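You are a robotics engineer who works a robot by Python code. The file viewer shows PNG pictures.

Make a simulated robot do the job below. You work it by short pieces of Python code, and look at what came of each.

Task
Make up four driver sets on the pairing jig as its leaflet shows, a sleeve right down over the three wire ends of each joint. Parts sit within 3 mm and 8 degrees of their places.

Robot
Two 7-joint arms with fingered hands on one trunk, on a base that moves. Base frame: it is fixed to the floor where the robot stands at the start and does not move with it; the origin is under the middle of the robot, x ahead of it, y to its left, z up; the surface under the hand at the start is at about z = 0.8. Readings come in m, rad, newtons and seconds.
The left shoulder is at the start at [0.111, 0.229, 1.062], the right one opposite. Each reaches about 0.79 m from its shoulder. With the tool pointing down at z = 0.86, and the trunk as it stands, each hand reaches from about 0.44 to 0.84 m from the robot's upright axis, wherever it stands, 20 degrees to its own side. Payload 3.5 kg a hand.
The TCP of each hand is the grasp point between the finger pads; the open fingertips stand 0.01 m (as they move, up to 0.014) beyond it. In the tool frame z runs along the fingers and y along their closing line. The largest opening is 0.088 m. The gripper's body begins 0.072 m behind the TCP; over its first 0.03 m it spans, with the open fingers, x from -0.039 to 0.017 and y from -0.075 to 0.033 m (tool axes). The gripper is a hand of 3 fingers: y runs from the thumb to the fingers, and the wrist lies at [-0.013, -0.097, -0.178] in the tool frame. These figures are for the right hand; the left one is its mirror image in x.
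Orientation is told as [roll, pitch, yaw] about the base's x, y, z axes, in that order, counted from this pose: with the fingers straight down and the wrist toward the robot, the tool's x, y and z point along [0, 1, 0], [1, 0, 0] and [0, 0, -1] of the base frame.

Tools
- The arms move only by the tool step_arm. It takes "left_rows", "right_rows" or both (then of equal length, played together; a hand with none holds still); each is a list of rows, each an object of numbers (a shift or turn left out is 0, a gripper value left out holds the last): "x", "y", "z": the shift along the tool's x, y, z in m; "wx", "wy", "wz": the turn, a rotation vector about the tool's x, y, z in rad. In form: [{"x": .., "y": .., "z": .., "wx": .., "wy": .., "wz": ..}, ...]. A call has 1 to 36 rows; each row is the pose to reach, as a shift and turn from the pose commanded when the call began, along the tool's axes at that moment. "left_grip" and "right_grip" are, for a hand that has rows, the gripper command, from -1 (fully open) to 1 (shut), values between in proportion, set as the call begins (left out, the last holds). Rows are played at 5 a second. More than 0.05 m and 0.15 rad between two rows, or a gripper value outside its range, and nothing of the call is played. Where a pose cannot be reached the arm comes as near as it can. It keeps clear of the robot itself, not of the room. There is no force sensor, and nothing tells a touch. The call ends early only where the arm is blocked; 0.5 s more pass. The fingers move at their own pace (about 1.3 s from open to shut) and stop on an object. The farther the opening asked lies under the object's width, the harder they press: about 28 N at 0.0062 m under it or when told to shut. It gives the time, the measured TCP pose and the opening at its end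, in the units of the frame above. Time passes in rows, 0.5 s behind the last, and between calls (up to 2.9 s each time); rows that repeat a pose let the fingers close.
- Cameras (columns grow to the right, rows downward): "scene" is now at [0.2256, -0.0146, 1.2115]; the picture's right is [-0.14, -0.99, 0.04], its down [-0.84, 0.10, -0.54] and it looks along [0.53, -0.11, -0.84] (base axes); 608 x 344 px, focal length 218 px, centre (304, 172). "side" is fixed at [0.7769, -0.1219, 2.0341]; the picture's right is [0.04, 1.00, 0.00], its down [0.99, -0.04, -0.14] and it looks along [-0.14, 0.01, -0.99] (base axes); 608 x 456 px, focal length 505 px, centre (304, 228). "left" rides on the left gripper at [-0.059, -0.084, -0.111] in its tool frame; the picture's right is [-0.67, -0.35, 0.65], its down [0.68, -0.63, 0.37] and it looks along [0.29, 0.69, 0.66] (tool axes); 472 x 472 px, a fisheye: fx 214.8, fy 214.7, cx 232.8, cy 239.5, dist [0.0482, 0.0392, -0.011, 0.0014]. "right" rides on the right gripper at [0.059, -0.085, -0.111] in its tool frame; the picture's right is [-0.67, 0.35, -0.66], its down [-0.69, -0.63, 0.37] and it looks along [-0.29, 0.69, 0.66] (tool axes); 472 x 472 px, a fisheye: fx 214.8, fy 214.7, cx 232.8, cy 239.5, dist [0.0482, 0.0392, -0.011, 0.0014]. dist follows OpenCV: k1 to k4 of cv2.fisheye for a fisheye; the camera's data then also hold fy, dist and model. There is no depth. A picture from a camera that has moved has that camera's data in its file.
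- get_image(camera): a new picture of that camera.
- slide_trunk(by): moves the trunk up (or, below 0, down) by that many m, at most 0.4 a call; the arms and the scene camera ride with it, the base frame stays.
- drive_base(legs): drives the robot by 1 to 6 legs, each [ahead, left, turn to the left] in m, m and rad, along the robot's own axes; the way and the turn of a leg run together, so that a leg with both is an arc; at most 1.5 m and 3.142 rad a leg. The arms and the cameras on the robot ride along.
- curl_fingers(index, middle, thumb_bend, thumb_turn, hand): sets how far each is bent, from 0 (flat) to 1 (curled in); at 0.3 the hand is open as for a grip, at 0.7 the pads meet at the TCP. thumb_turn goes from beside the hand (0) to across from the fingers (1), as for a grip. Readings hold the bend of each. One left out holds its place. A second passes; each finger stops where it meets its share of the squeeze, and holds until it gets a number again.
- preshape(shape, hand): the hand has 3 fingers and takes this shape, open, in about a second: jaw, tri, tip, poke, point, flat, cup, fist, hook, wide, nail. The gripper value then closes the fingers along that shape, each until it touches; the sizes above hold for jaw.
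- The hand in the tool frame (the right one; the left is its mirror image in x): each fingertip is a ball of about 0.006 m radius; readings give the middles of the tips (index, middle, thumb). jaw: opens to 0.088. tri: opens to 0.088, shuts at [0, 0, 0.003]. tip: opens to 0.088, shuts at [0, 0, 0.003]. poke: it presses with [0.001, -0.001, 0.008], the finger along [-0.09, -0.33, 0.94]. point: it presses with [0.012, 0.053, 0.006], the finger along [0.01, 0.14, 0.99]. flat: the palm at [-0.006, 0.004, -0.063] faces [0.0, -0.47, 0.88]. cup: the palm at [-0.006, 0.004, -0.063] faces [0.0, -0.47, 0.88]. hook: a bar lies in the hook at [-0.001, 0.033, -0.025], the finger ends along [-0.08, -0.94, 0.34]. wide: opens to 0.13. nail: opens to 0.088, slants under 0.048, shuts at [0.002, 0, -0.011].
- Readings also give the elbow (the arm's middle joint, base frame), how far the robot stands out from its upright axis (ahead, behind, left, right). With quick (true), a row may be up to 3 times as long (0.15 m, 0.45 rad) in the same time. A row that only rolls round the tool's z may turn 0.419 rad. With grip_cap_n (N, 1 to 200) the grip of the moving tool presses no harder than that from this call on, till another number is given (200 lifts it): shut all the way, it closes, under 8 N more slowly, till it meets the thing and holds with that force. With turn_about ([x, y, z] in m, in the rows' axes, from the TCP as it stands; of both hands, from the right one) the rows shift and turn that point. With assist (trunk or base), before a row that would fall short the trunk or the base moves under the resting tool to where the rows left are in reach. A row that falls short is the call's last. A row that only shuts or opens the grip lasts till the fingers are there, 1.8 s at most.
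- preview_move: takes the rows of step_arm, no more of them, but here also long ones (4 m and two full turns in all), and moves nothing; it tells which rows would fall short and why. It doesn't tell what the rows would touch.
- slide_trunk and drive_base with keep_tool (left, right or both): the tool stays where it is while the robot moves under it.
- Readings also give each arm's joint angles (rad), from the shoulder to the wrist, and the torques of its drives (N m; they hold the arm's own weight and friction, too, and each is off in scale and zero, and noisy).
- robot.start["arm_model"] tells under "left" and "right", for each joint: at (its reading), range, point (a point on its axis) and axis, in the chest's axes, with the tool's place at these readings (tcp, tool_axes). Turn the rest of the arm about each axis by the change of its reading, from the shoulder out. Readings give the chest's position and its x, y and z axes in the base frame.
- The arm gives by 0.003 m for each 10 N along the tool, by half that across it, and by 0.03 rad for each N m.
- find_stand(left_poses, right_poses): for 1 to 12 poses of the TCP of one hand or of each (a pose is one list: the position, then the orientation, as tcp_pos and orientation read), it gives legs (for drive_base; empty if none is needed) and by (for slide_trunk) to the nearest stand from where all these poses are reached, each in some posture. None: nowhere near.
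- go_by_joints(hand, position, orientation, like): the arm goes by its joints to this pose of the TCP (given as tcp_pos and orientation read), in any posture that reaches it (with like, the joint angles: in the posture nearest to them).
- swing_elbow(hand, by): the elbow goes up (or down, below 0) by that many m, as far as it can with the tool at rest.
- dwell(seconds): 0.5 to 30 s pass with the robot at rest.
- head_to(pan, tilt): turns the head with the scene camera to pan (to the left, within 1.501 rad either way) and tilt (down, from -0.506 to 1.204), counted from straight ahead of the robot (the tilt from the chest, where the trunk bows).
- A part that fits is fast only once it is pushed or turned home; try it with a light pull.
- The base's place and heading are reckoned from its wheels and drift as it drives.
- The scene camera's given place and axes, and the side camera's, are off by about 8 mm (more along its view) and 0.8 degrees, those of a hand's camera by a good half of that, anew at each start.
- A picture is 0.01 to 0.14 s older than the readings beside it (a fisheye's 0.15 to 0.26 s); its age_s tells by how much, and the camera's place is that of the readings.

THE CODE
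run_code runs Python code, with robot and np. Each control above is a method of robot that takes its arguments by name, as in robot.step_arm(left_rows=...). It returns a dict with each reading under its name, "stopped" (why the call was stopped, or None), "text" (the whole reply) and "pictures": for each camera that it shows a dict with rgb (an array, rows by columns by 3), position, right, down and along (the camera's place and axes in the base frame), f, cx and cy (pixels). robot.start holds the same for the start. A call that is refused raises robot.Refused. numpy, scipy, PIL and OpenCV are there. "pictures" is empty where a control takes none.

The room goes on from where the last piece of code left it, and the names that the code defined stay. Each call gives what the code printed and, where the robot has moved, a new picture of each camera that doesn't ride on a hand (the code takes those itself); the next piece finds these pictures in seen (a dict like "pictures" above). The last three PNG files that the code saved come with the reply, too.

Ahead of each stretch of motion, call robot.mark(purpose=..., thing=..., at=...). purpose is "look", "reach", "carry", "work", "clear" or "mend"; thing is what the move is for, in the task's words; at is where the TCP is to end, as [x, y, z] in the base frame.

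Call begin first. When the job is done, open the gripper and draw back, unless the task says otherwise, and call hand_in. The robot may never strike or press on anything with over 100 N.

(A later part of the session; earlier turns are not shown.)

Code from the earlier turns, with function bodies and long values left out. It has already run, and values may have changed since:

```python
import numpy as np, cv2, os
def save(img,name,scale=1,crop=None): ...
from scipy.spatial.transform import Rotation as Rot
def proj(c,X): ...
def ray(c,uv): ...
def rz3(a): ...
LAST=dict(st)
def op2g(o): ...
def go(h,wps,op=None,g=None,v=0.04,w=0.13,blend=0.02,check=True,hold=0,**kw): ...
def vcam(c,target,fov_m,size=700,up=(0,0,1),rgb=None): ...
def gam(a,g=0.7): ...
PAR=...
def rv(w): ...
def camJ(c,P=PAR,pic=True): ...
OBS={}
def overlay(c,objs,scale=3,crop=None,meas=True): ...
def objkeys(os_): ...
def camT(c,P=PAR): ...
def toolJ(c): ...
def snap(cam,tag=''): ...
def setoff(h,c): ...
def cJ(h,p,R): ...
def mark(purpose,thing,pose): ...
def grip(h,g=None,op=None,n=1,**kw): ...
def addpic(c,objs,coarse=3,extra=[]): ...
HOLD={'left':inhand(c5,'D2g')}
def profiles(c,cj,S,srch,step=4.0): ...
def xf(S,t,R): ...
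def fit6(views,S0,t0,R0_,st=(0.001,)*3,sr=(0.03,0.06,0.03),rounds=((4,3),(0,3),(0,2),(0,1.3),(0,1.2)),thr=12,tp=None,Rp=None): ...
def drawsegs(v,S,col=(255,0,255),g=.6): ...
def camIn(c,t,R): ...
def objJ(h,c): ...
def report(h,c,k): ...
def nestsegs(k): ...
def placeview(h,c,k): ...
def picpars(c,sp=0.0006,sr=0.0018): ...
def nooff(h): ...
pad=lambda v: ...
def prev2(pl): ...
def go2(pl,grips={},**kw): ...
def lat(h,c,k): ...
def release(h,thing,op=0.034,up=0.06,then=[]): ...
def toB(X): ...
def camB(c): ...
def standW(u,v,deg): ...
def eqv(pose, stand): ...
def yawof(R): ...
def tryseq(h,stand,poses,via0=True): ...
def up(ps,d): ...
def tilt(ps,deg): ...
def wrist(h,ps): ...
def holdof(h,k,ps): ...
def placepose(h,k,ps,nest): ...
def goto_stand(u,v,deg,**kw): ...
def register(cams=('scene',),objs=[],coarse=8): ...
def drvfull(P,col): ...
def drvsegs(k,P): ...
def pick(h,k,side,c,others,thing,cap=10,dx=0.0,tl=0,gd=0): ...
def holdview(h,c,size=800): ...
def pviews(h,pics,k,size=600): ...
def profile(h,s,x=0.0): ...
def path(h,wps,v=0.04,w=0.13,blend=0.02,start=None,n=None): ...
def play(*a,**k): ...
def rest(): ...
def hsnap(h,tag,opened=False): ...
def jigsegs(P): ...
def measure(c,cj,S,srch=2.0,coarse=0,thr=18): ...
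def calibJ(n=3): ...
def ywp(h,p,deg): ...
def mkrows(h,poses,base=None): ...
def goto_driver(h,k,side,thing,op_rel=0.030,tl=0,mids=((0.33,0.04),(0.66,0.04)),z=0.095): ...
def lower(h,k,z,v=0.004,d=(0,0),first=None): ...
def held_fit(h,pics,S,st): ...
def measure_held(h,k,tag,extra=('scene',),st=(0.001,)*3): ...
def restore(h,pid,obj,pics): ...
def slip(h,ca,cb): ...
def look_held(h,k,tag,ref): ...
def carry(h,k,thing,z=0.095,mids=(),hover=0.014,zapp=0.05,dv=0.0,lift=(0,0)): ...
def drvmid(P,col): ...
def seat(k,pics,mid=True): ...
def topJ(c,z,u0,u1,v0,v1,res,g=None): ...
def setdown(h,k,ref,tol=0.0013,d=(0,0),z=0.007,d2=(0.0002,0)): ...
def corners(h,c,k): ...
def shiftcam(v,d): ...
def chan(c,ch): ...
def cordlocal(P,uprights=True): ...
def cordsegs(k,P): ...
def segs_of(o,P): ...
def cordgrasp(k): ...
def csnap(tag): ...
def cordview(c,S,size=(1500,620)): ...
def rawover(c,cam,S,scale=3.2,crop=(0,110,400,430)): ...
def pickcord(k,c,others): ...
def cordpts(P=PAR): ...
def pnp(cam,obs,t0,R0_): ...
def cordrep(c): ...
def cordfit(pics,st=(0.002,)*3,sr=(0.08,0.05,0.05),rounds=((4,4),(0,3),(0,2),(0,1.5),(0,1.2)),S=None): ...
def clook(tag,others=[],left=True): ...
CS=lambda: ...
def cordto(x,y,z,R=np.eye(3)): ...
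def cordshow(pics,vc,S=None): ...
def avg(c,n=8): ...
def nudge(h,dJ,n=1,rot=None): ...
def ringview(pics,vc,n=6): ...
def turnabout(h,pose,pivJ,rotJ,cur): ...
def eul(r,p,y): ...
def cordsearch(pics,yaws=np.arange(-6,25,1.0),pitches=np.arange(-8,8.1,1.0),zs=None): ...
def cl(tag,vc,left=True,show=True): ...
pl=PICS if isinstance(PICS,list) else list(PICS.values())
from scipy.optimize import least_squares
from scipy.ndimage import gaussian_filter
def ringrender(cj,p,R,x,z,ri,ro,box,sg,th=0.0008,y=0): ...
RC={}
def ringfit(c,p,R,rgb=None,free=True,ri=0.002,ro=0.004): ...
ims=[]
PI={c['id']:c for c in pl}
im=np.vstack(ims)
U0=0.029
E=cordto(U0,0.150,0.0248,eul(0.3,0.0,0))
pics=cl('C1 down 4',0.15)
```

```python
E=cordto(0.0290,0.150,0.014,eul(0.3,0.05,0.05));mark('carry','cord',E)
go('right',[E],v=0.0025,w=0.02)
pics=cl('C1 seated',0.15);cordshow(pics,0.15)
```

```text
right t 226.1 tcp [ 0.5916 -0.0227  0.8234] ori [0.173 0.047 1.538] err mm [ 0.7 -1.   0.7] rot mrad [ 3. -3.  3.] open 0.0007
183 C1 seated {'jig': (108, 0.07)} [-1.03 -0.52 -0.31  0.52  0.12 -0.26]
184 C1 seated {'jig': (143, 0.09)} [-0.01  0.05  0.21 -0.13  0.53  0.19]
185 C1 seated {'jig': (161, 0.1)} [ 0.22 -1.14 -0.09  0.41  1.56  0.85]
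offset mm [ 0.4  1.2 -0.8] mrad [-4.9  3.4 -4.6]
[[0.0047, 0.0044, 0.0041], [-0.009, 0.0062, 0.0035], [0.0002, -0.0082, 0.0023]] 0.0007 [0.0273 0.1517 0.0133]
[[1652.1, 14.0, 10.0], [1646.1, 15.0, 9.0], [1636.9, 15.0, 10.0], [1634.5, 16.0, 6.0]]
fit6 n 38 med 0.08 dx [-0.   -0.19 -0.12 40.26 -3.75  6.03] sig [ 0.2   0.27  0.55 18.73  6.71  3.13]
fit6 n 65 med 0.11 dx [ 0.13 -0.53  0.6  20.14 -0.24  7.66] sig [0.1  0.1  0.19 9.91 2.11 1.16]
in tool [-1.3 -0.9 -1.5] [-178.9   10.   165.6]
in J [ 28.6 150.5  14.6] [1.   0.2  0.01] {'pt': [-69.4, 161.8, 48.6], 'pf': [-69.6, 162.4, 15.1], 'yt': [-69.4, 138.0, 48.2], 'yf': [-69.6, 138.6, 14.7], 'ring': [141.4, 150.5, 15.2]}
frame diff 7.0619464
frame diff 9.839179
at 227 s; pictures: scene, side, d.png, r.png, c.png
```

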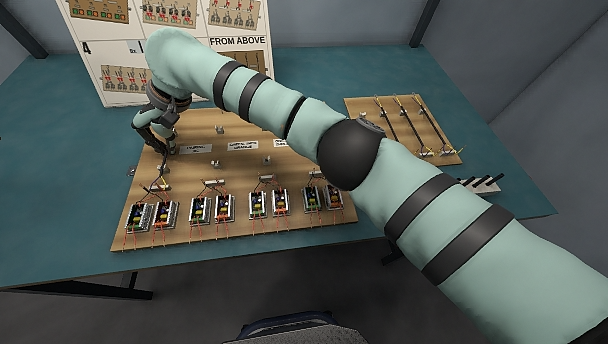

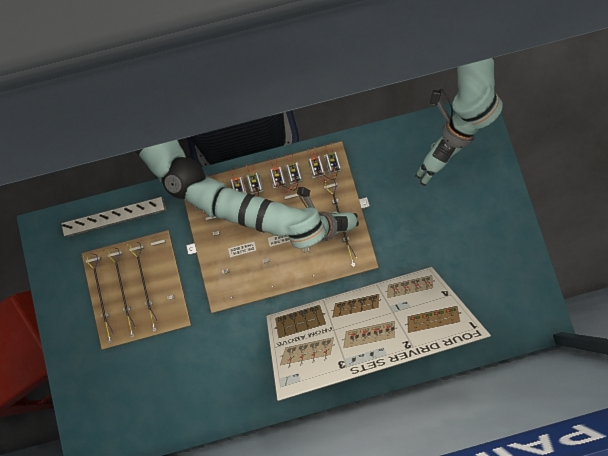

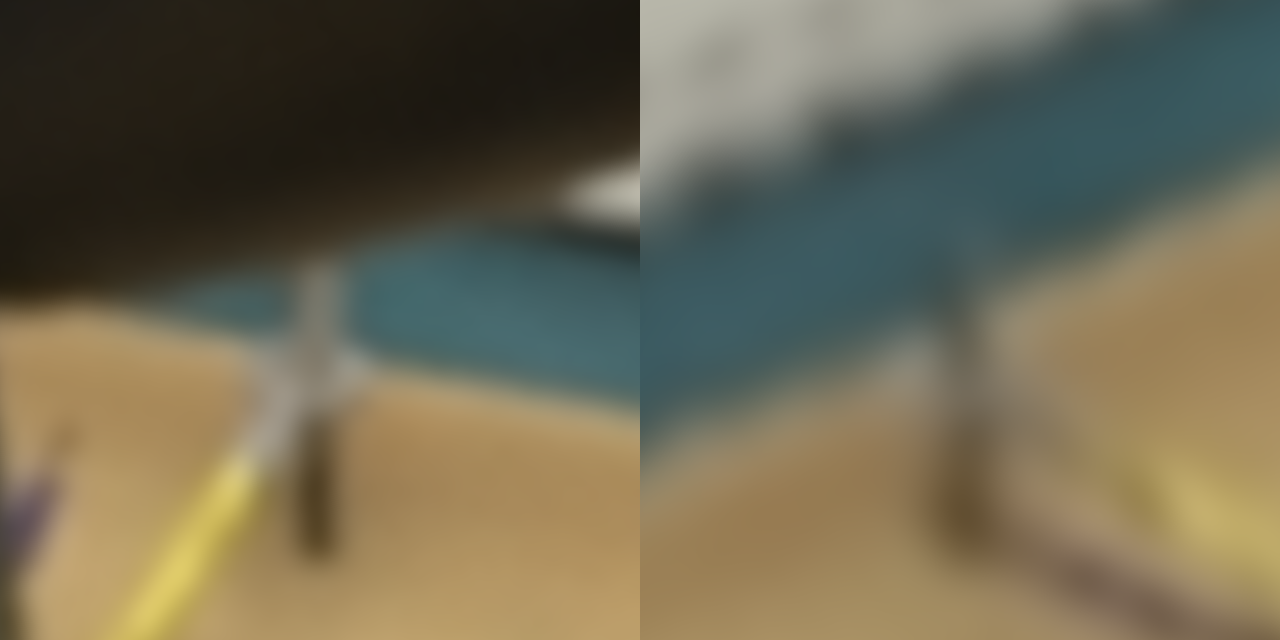

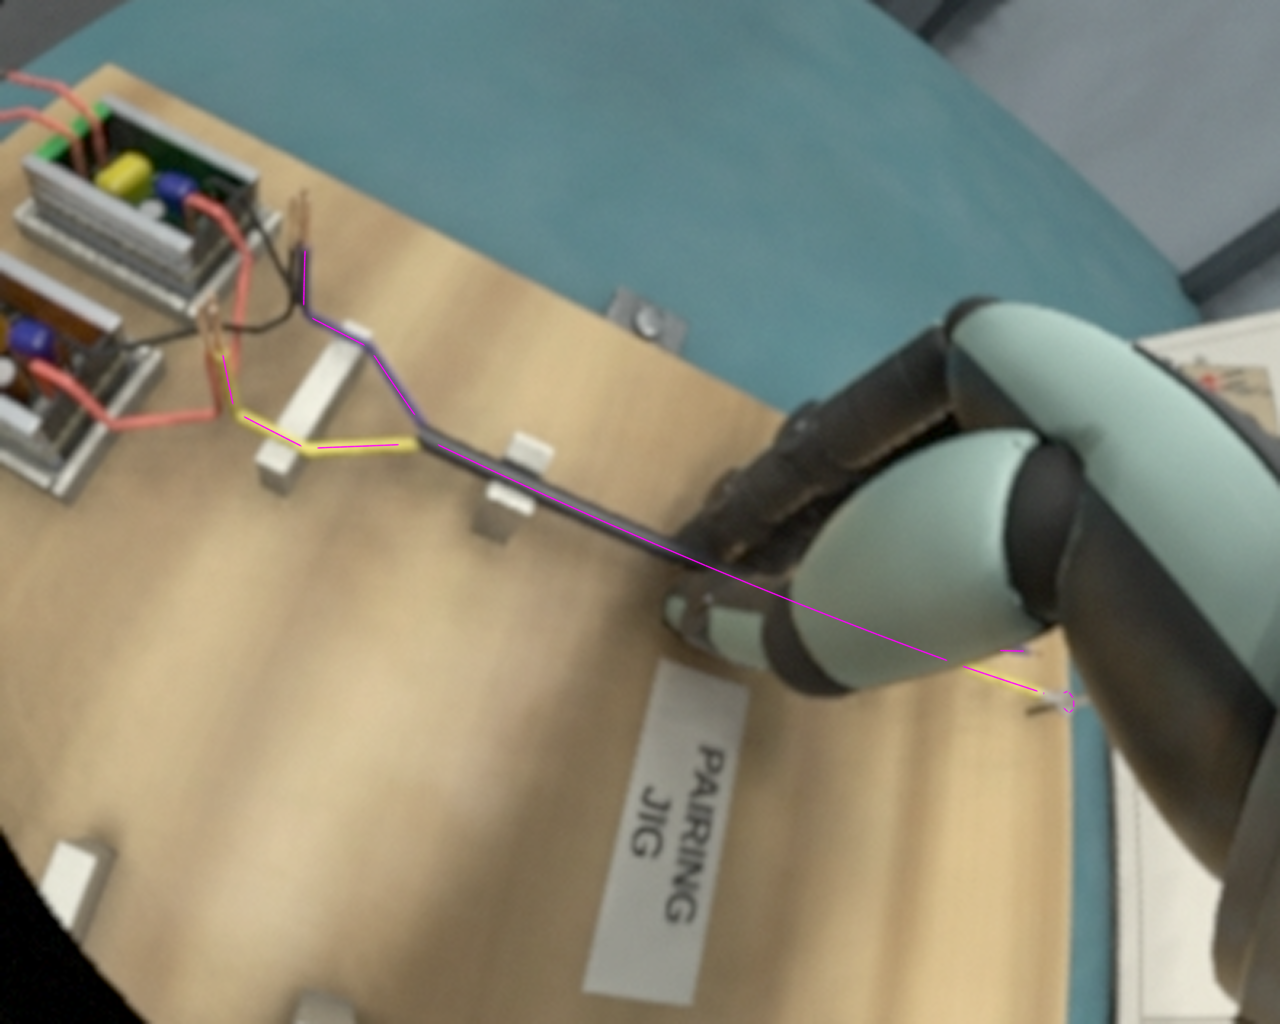

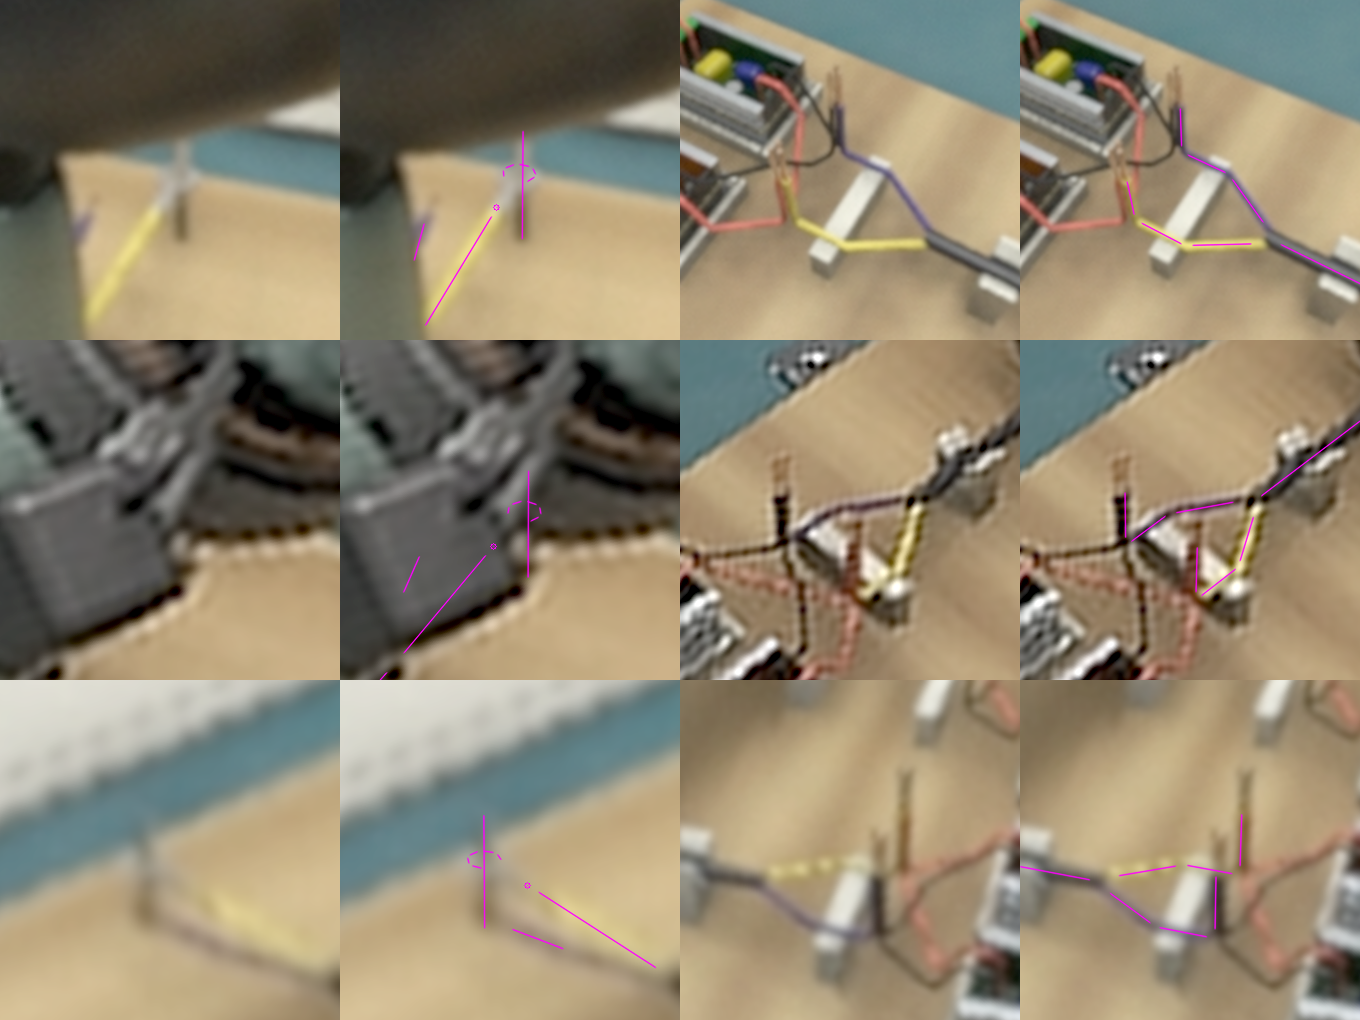

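```python
RH=eul(180,6,180-12)   # cord in tool, as it settles in the pinch
def cordgrasp(k,t=(-0.0013,-0.0005,0.0036)):
    R=rz3(PAR[k+'_2'])@RH.T;return np.array([PAR[k+'_0'],PAR[k+'_1'],PAR['cz']])-R@np.array(t),R
def nextcord(k):
    p,R=cordgrasp(k);H=cJ('right',p+[0,0,0.03],R)
    U=nudge('right',[0,0,0.045]);mark('clear','cord',U)
    grip('right',op=0.028)
    mark('reach','cord',cJ('right',p,R))
    return go('right',[U,cJ('right',p+[0,0.03,0.055],R),H],v=0.045,w=0.1)
nextcord('C2')
c=hsnap('right','C2 hover');addpic(c,['jig','C2','C3','C4'],3,extra=objkeys(['C2','C3','C4']));setoff('right',c)
print({k:np.round([PAR[k+'_%d'%i]*1000 for i in range(3)],1) for k in('C2','C3','C4')})
s=snap('scene','C2 hover');addpic(s,['jig'],2);l=hsnap('left','C2 hover');addpic(l,['jig'],2)
SEAT={}
def seatfit(k,vc,views):
    t,R=SEAT.get(k,(np.array([0.0288,vc,0.0142]),np.eye(3)))
    t,R=fit6([(x,camJ(x)) for x in views],cordlocal(PAR,False)[1:],t,R,st=(0.001,)*3,sr=(0.03,0.02,0.02),rounds=((0,2),(0,1.5),(0,1.2)))
    SEAT[k]=(t,R);print(k,np.round(t*1000,1),np.round(Rot.from_matrix(R).as_euler('xyz',degrees=True),2));return t,R
t,R=seatfit(1,0.15,[s,l])
v=vcam(camJ(l),t,0.28,(1200,700),up=(0,0,1),rgb=avg(l));v['rgb']=np.clip(v['rgb'],0,255).astype(np.uint8);save(gam(v['rgb'],.7),'l.png')
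save(overlay(c,['C2','C3','C4'],2.4),'r.png')
```

```text
right t 227.7 tcp [ 0.5909 -0.0225  0.8245] ori [0.172 0.047 1.537] err mm [ 0.  -0.8  1.8] rot mrad [ 3. -4.  2.] open 0.028
right t 231.5 tcp [ 0.7264 -0.5068  0.851 ] ori [0.108 0.024 1.576] err mm [ 2.5 -3.5 -0.6] rot mrad [3. 2. 3.] open 0.0274
186 C2 hover {'jig': (145, 0.13), 'C2': (44, 0.17), 'C3': (73, 0.17), 'C4': (45, 0.28)} [ 0.13  0.29  1.04 -1.43  0.35  0.26]
offset mm [-1.8  2.8 -1.1] mrad [-3.2 -1.4 -3.2]
{'C2': array([  54.3, -348.3,   -3.9]), 'C3': array([  54.4, -402.4,   -1.5]), 'C4': array([  54.6, -457.3,    8.3])}
187 C2 hover {'jig': (218, 0.07)} [-0.18  0.08  0.11 -0.28 -0.06  0.59]
188 C2 hover {'jig': (188, 0.08)} [-0.12 -0.92  0.77 -1.38  0.98  0.53]
fit6 n 26 med 0.13 dx [  0.19   0.4    0.4  -15.97  -0.76  -0.99] sig [ 0.43  0.21  0.26 21.39  2.94  2.37]
1 [ 29.  150.4  14.6] [-0.92 -0.04 -0.06]
frame diff 5.273402
at 232 s; pictures: scene, side, l.png, r.png
```

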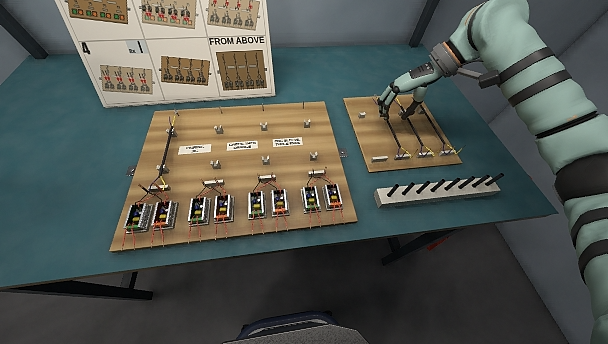

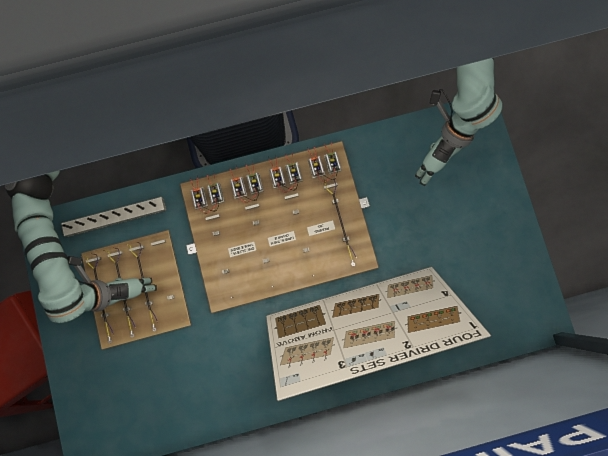

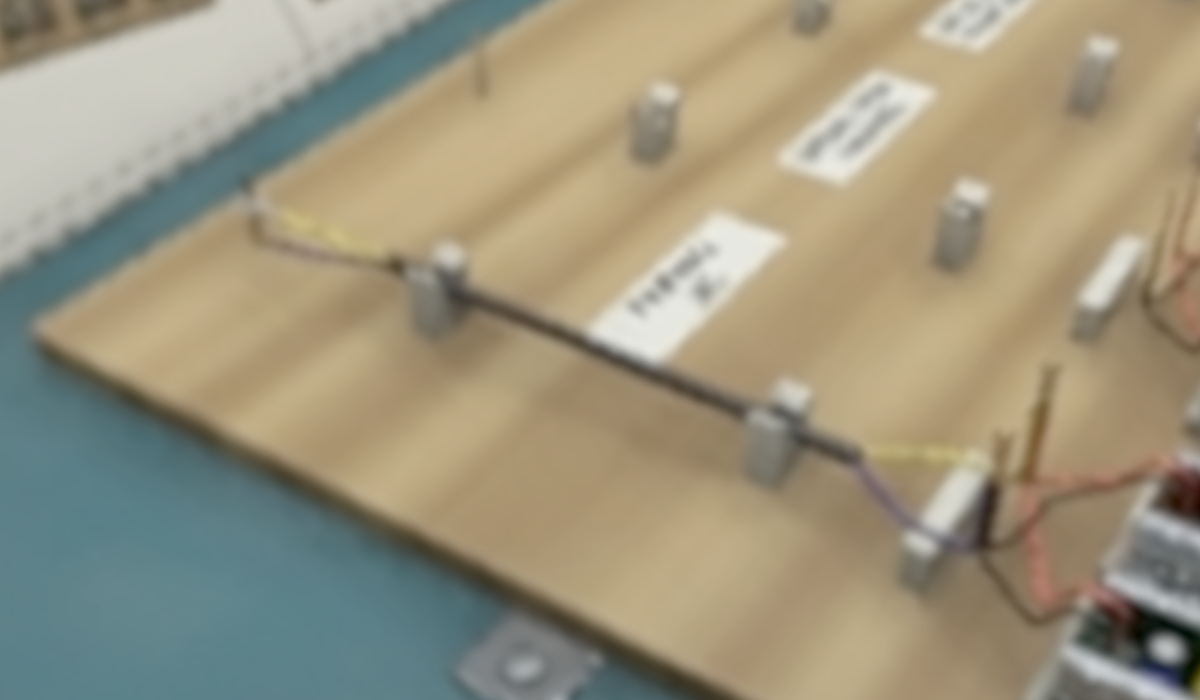

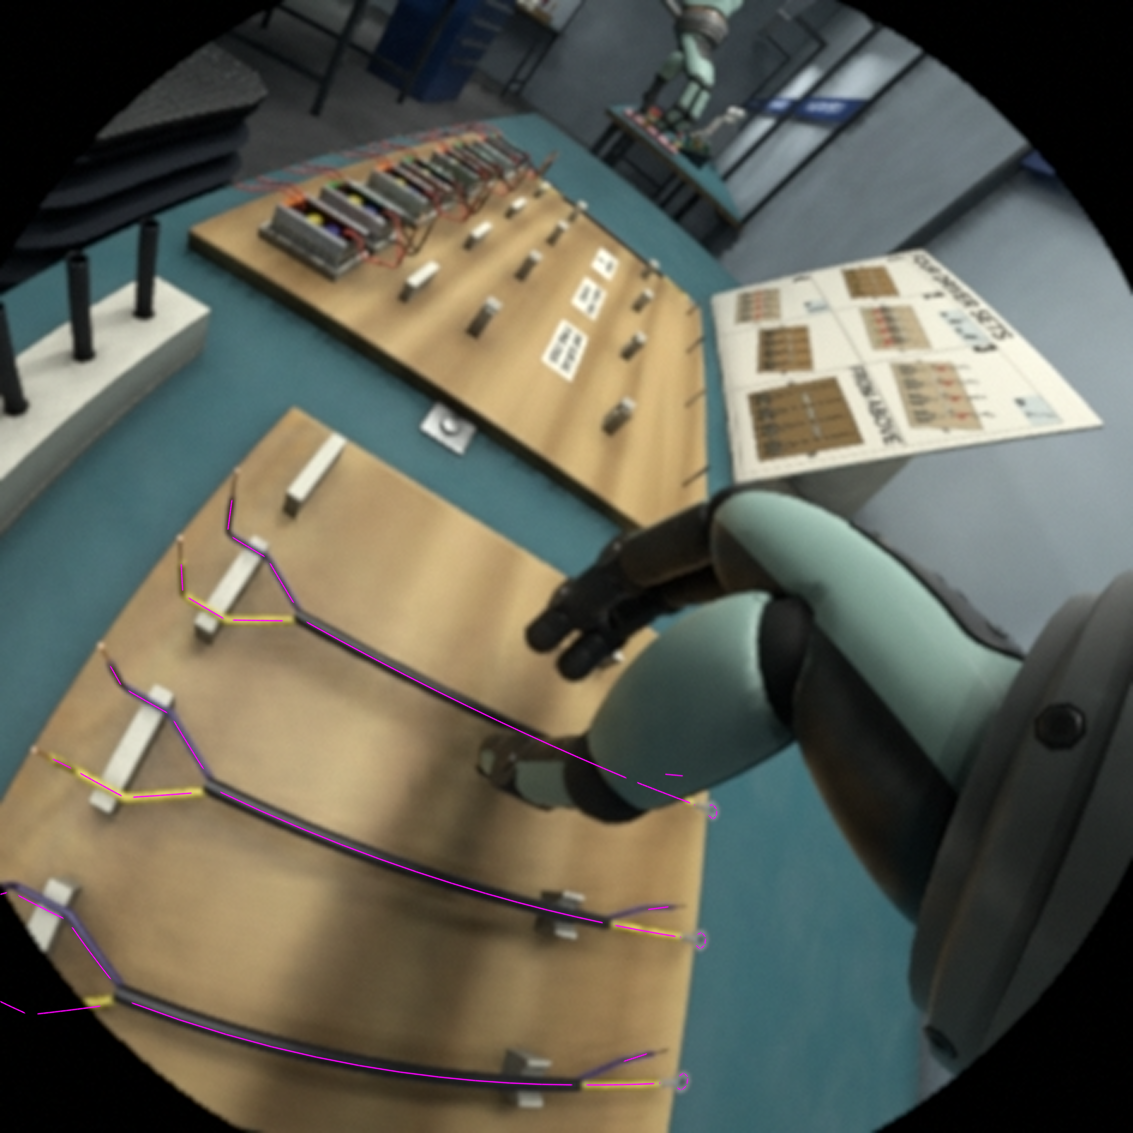

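```python
for k,v in (('C2',-0.348),('C3',-0.402),('C4',-0.456)):
    PAR[k+'_0'],PAR[k+'_1'],PAR[k+'_2']=0.0542,v,0.0
    OBS.pop((c['id'],k),None)
def pick2(k,c):
    addpic(c,['jig'],2);setoff('right',c)
    t,R=fit6([(c,camJ(c))],CS(),np.array([PAR[k+'_0'],PAR[k+'_1'],PAR['cz']]),np.eye(3),st=(0.002,0.002,0.0002),sr=(0.01,0.002,0.02),rounds=((2,2),(0,1.5),(0,1.2)))
    PAR[k+'_0'],PAR[k+'_1']=t[:2];PAR[k+'_2']=Rot.from_matrix(R).as_rotvec()[2];print(k,t,PAR[k+'_2'])
    p,R=cordgrasp(k);G=cJ('right',p,R);mark('reach','cord',G)
    go('right',[G],v=0.012,op=0.02)
    c2=csnap(k+' at');addpic(c2,['jig'],2);setoff('right',c2);tp,tR=toolJ(c2)
    HOLD['right']=(tR.T@(t-tp),tR.T@rz3(PAR[k+'_2']));cordfit([c2],S=CS(),st=(0.001,0.001,0.0007),sr=(0.02,0.01,0.01),rounds=((2,2),(0,1.5),(0,1.2)))
    print(LAST['right_fingertips']);return c2
c2=pick2('C2',c)
save(rawover(c2,camT(c2),xf(cordlocal(PAR),*HOLD['right'])),'r.png')
```

```text
186 C2 hover {'jig': (145, 0.13)} [ 0.18  0.28  1.09 -1.55  0.36  0.35]
offset mm [-1.9  2.8 -1.1] mrad [-3.1 -1.4 -3.3]
fit6 n 26 med 0.06 dx [ 0.15  0.05  0.02 -0.74 -0.32 -1.13] sig [0.14 0.14 0.18 8.62 1.85 1.57]
C2 [ 0.0544 -0.3479  0.0085] -0.0011280529154027124
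right t 233.2 tcp [ 0.7228 -0.5039  0.8212] ori [0.099 0.023 1.576] err mm [ 1.1 -2.3 -0.1] rot mrad [ 2. -2.  1.] open 0.0206
189 C2 at {'jig': (148, 0.13)} [ 0.22 -0.    0.15 -0.41  0.75  0.34]
offset mm [-0.9  1.8 -0.6] mrad [-1.9  1.8 -1.6]
fit6 n 40 med 0.08 dx [-0.05  0.2   0.03  0.29 -2.1  -0.7 ] sig [ 0.14  0.19  0.37 12.63  4.35  2.19]
in tool [-2.1 -1.4  2.9] [-179.9    6.   167.9]
in J [  54.3 -347.7    8.5] [ 0.02 -0.12 -0.1 ] {'pt': [-43.9, -335.7, 41.8], 'pf': [-43.9, -335.7, 8.3], 'yt': [-44.0, -359.5, 41.8], 'yf': [-43.9, -359.4, 8.3], 'ring': [167.1, -348.0, 9.8]}
[[0.0045, 0.0159, 0.0029], [-0.0096, 0.0163, 0.0026], [0.0001, -0.0157, 0.0025]]
at 234 s; pictures: scene, side, r.png
```

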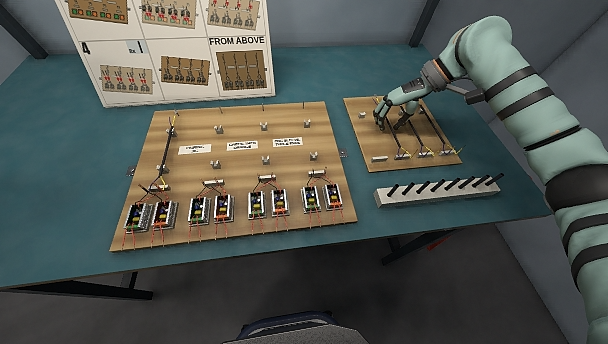

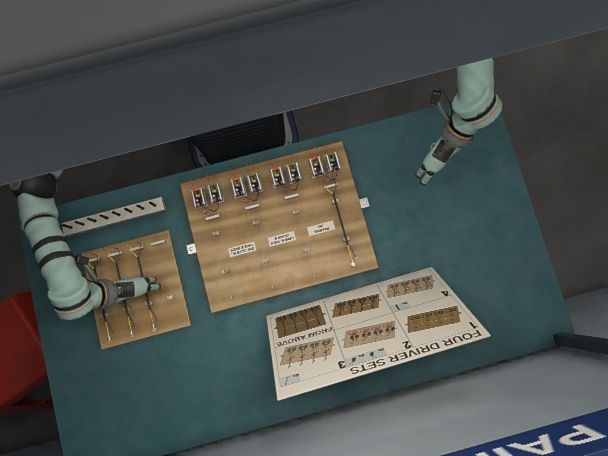

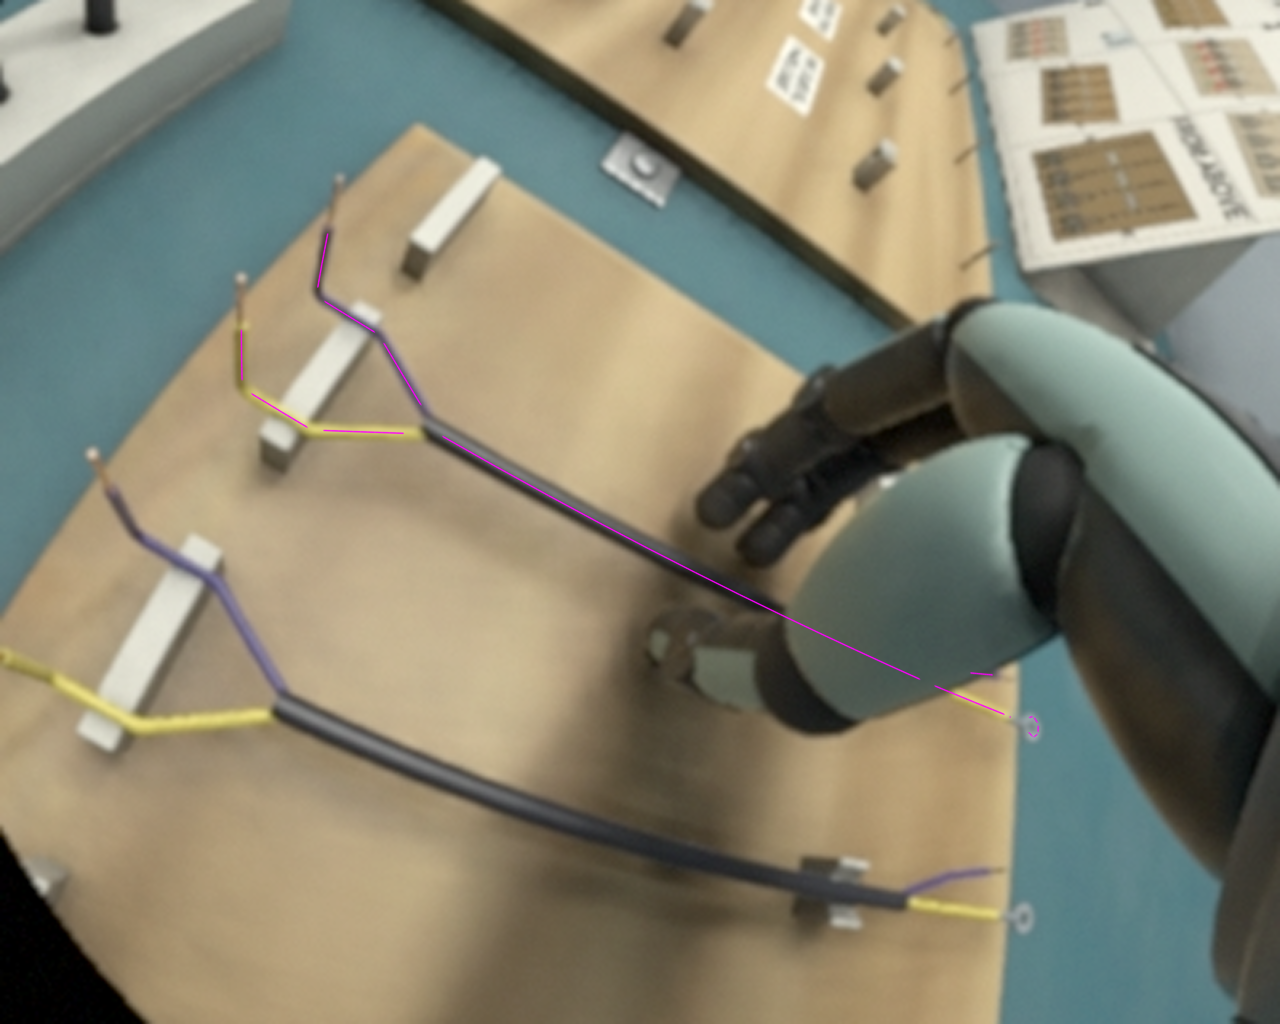

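```python
def pinch2(k):
    p,R=cordgrasp(k,(-0.0015,0.0002,0.0036));G=cJ('right',p,R)
    play({'right':[G,G,G]},{'right':op2g(0.003)},grip_cap_n=4);print(LAST['right_fingertips'])
pinch2('C2')
pics=cl('C2 pinched',0.05,left=False)
```

```text
right t 234.8 tcp [ 0.7234 -0.5056  0.8212] ori [0.099 0.023 1.576] err mm [ 1.  -2.2 -0.6] rot mrad [ 1. -5. -1.] open 0.0058
[[0.0044, 0.0056, 0.0031], [-0.0084, 0.0085, 0.0024], [-0.0003, -0.0091, 0.0018]]
190 C2 pinched {'jig': (141, 0.13)} [-0.08  0.23  0.62  0.49  0.92  1.12]
191 C2 pinched {'jig': (218, 0.06)} [-0.2   0.13  0.16 -0.22 -0.02  0.55]
offset mm [-0.6  1.7 -0.6] mrad [-1.7  3.9 -0.6]
[[0.0044, 0.0056, 0.0031], [-0.009, 0.0074, 0.003], [-0.0002, -0.0081, 0.0019]] 0.0044 [ 0.0529 -0.3477  0.0122]
[[1633.6, 10.0, 5.0], [1591.8, 11.0, 3.0], [1572.7, 10.0, 4.0], [1539.6, 11.0, 4.0]]
fit6 n 35 med 0.08 dx [  0.06   0.96  -0.1   -2.7  -20.81  -5.92] sig [ 0.25  0.41  0.77 25.    9.01  4.59]
fit6 n 50 med 0.1 dx [  0.12   0.78   0.23  -8.82 -18.32  -4.7 ] sig [ 0.12  0.13  0.25 12.03  2.8   1.48]
in tool [-2.  -0.6  2.7] [179.5   6.1 170.3]
in J [  54.5 -348.7    9.4] [-0.75 -0.17 -2.38] {'pt': [-43.2, -332.3, 42.4], 'pf': [-43.1, -332.8, 8.9], 'yt': [-44.2, -356.0, 42.7], 'yf': [-44.1, -356.5, 9.2], 'ring': [167.2, -353.4, 10.7]}
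at 235 s; pictures: scene, side, r.png
```

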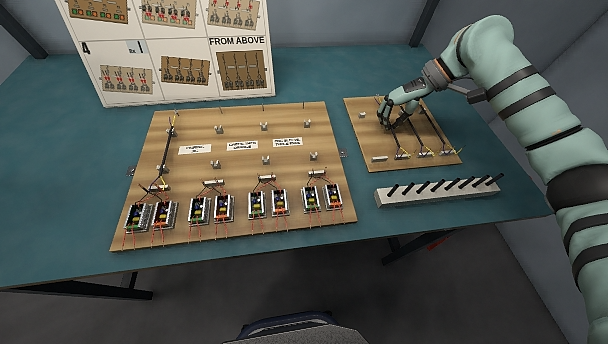

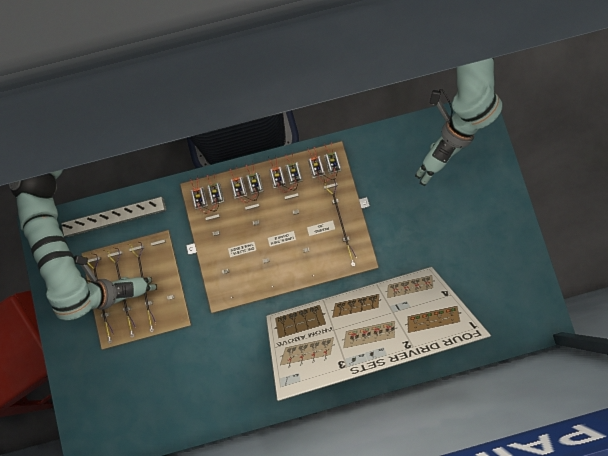

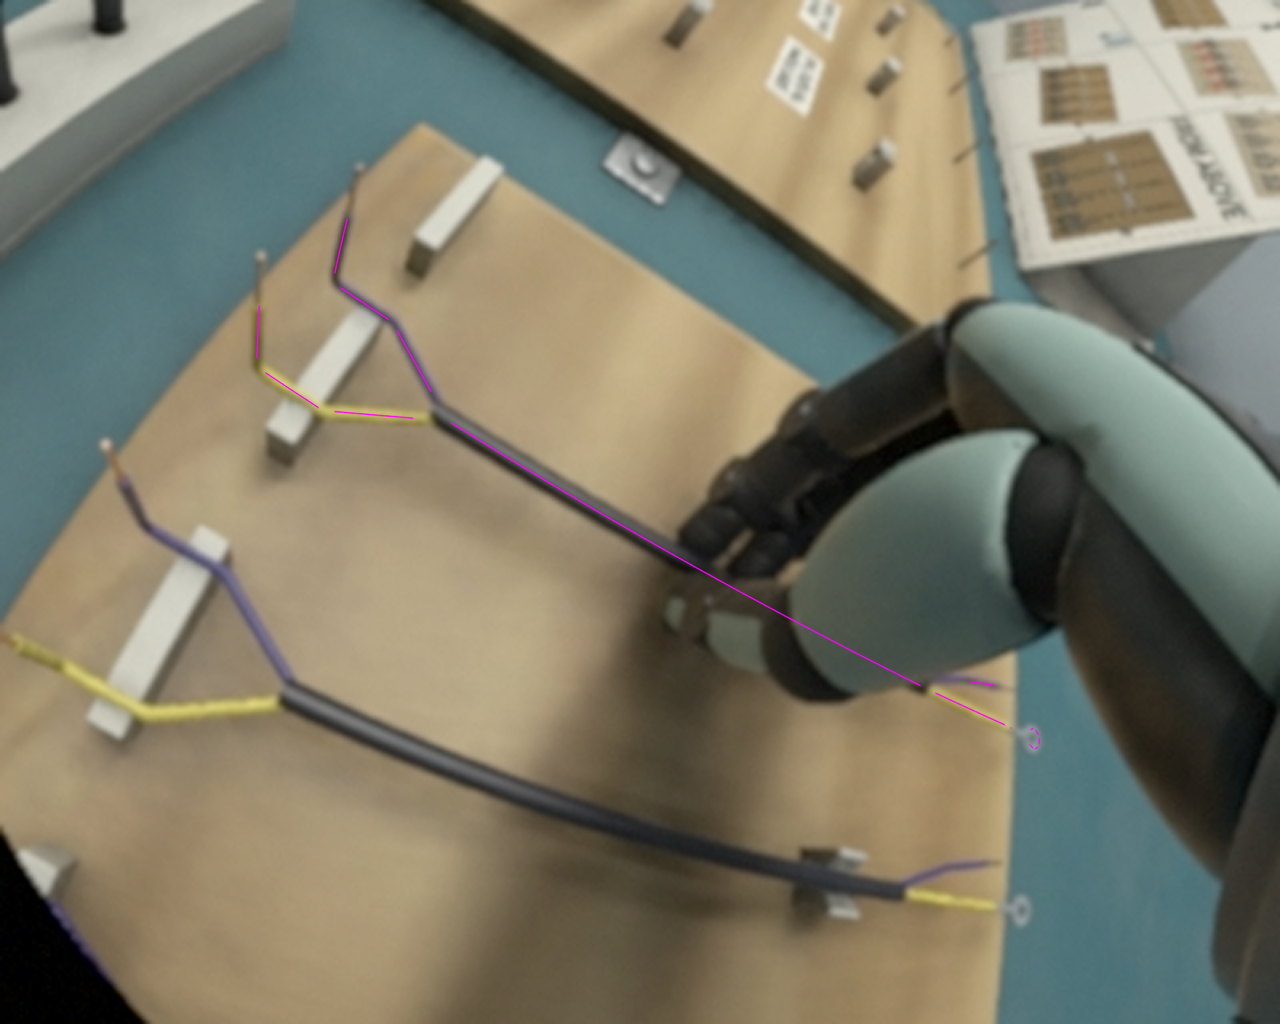

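```python
def carrycord(vc,v0):
    E=cordto(0.0325,vc,0.054);mark('carry','cord',cordto(U0,vc,0.0142))
    return go('right',[cordto(0.054,v0,0.035),cordto(0.052,v0+0.03,0.07),cordto(0.035,vc-0.04,0.068),E],v=0.03,w=0.08)
carrycord(0.05,-0.3485)
pics=cl('C2 above',0.05)
```

```text
right t 239.5 tcp [ 0.616  -0.1192  0.8674] ori [0.11  0.007 1.615] err mm [ 1.  -0.3  0.9] rot mrad [ 4.  1. -3.] open 0.0003
192 C2 above {'jig': (163, 0.09)} [-0.61 -0.03 -0.58 -0.53 -0.53 -0.58]
193 C2 above {'jig': (208, 0.06)} [-0.24  0.07  0.1  -0.07 -0.09  0.21]
194 C2 above {'jig': (174, 0.09)} [ 0.17 -0.59  0.01 -0.48  1.48  0.02]
offset mm [-0.2  1.1 -0.5] mrad [-3.3 -0.7  2.4]
[[0.0055, 0.0058, 0.004], [-0.0089, 0.0058, 0.0052], [0.0002, -0.009, 0.0024]] 0.0003 [0.0306 0.0515 0.0568]
[[1211.5, 6.0, 2.0], [1177.0, 7.0, 1.0], [1174.8, 5.0, 4.0], [1112.0, 5.0, 3.0]]
fit6 n 34 med 0.11 dx [  0.84   0.69  -3.6   -3.73 -84.45 -59.88] sig [ 0.32  0.52  0.86 26.28 10.68  5.09]
fit6 n 57 med 0.16 dx [   0.44    0.77   -3.84   22.47 -106.04  -71.32] sig [ 0.12  0.17  0.26 10.64  3.05  1.93]
in tool [-2.5  0.2  6.5] [-178.3    8.   178.2]
in J [32.4 51.4 50. ] [ 1.41 -1.71 -8.04] {'pt': [-64.2, 76.2, 80.8], 'pf': [-63.1, 76.9, 47.4], 'yt': [-67.5, 52.7, 80.2], 'yf': [-66.4, 53.4, 46.8], 'ring': [144.0, 35.6, 54.4]}
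frame diff 1.4617357
frame diff 5.6542764
at 240 s; pictures: scene, side, d.png, r.png
```

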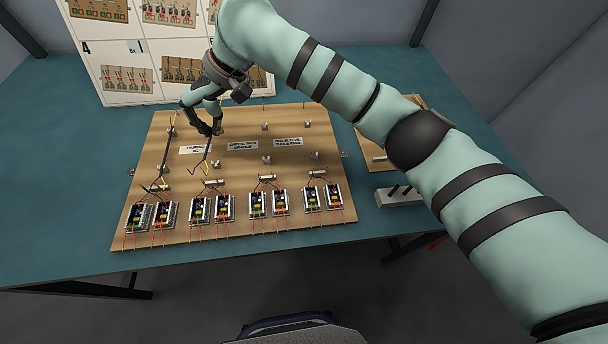

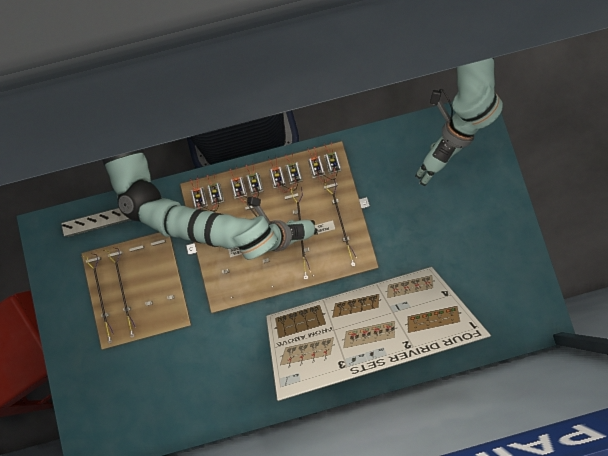

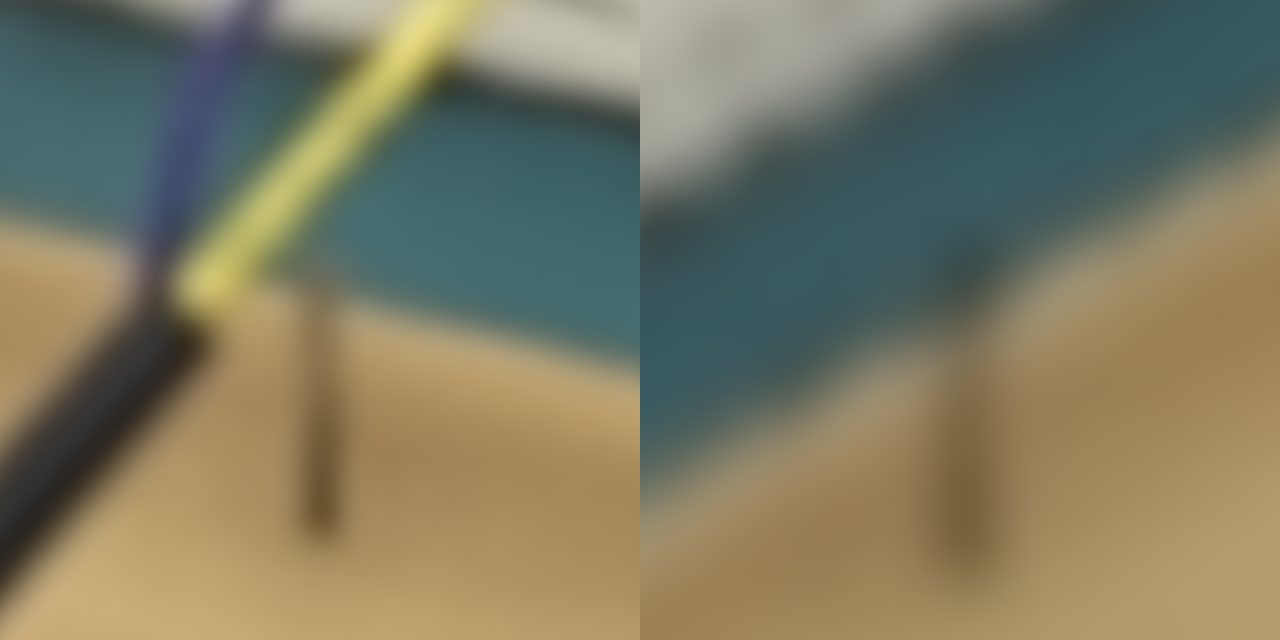

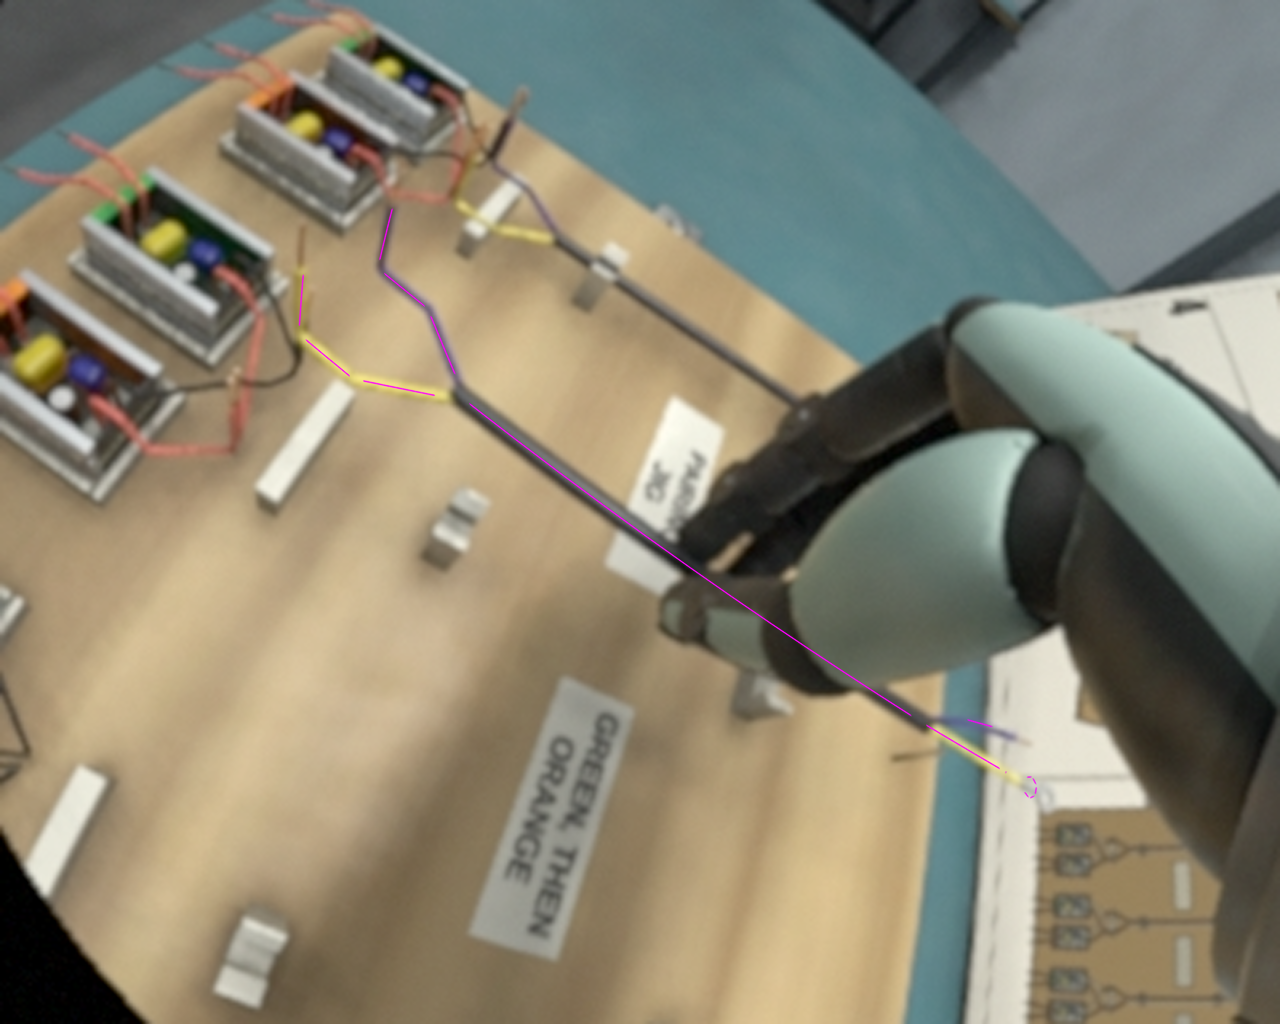

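```python
def cordsearch2(pics,yaws,pitches,zs=(0,0.002,0.004),x=-0.002,y=-0.0005):
    c=pics[0];ct=camT(c);S=CS();res=[]
    for z in zs:
      t0=np.array([x,y,z])
      for yw in yaws:
        for p in pitches:
            Sx=xf(S,t0,eul(180,p,180-yw));idx,ts,U,N,RS,xs=profiles(c,ct,Sx,2.0)
            res.append((np.clip(RS[:,np.abs(xs)<=1.5].max(1),0,50).sum() if len(idx) else 0,yw,p,z*1000))
    res.sort(reverse=True);print(np.round(res[:4],1).tolist())
    HOLD['right']=(np.array([x,y,res[0][3]/1000]),eul(180,res[0][2],180-res[0][1]))
cordsearch2(pics,np.arange(-8,6.1),np.arange(4,20.1))
cordfit(pics,S=CS(),rounds=((3,3),(0,3),(0,2),(0,1.5),(0,1.2)))
save(rawover(pics[0],camT(pics[0]),xf(cordlocal(PAR),*HOLD['right'])),'r.png')
p,R=objJ('right',pics[0])
v=vcam(camJ(pics[2]),p,0.28,(1200,700),up=(0,0,1),rgb=avg(pics[2]));v['rgb']=np.clip(v['rgb'],0,255).astype(np.uint8);save(drawsegs(v,xf(cordlocal(PAR),p,R)),'l.png')
```

```text
[[1798.7, 0.0, 11.0, 4.0], [1786.4, 1.0, 10.0, 4.0], [1754.3, 1.0, 9.0, 4.0], [1734.5, 0.0, 12.0, 4.0]]
fit6 n 40 med 0.08 dx [-0.05 -0.69 -0.31 43.34 13.57  7.61] sig [ 0.37  0.31  0.52 17.64  7.67  4.61]
fit6 n 66 med 0.11 dx [ 0.27 -0.95  0.11 28.9  19.55 11.45] sig [0.12 0.1  0.16 9.72 1.95 1.23]
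in tool [-2.2 -1.4  3.8] [-178.5    9.9  179.3]
in J [32.2 49.8 52.7] [ 1.16 -3.59 -9.15] {'pt': [-64.9, 76.7, 80.2], 'pf': [-62.7, 77.1, 46.8], 'yt': [-68.6, 53.3, 79.8], 'yf': [-66.4, 53.6, 46.3], 'ring': [143.3, 31.9, 60.8]}
frame diff 4.695886
at 240 s; pictures: r.png, l.png
```

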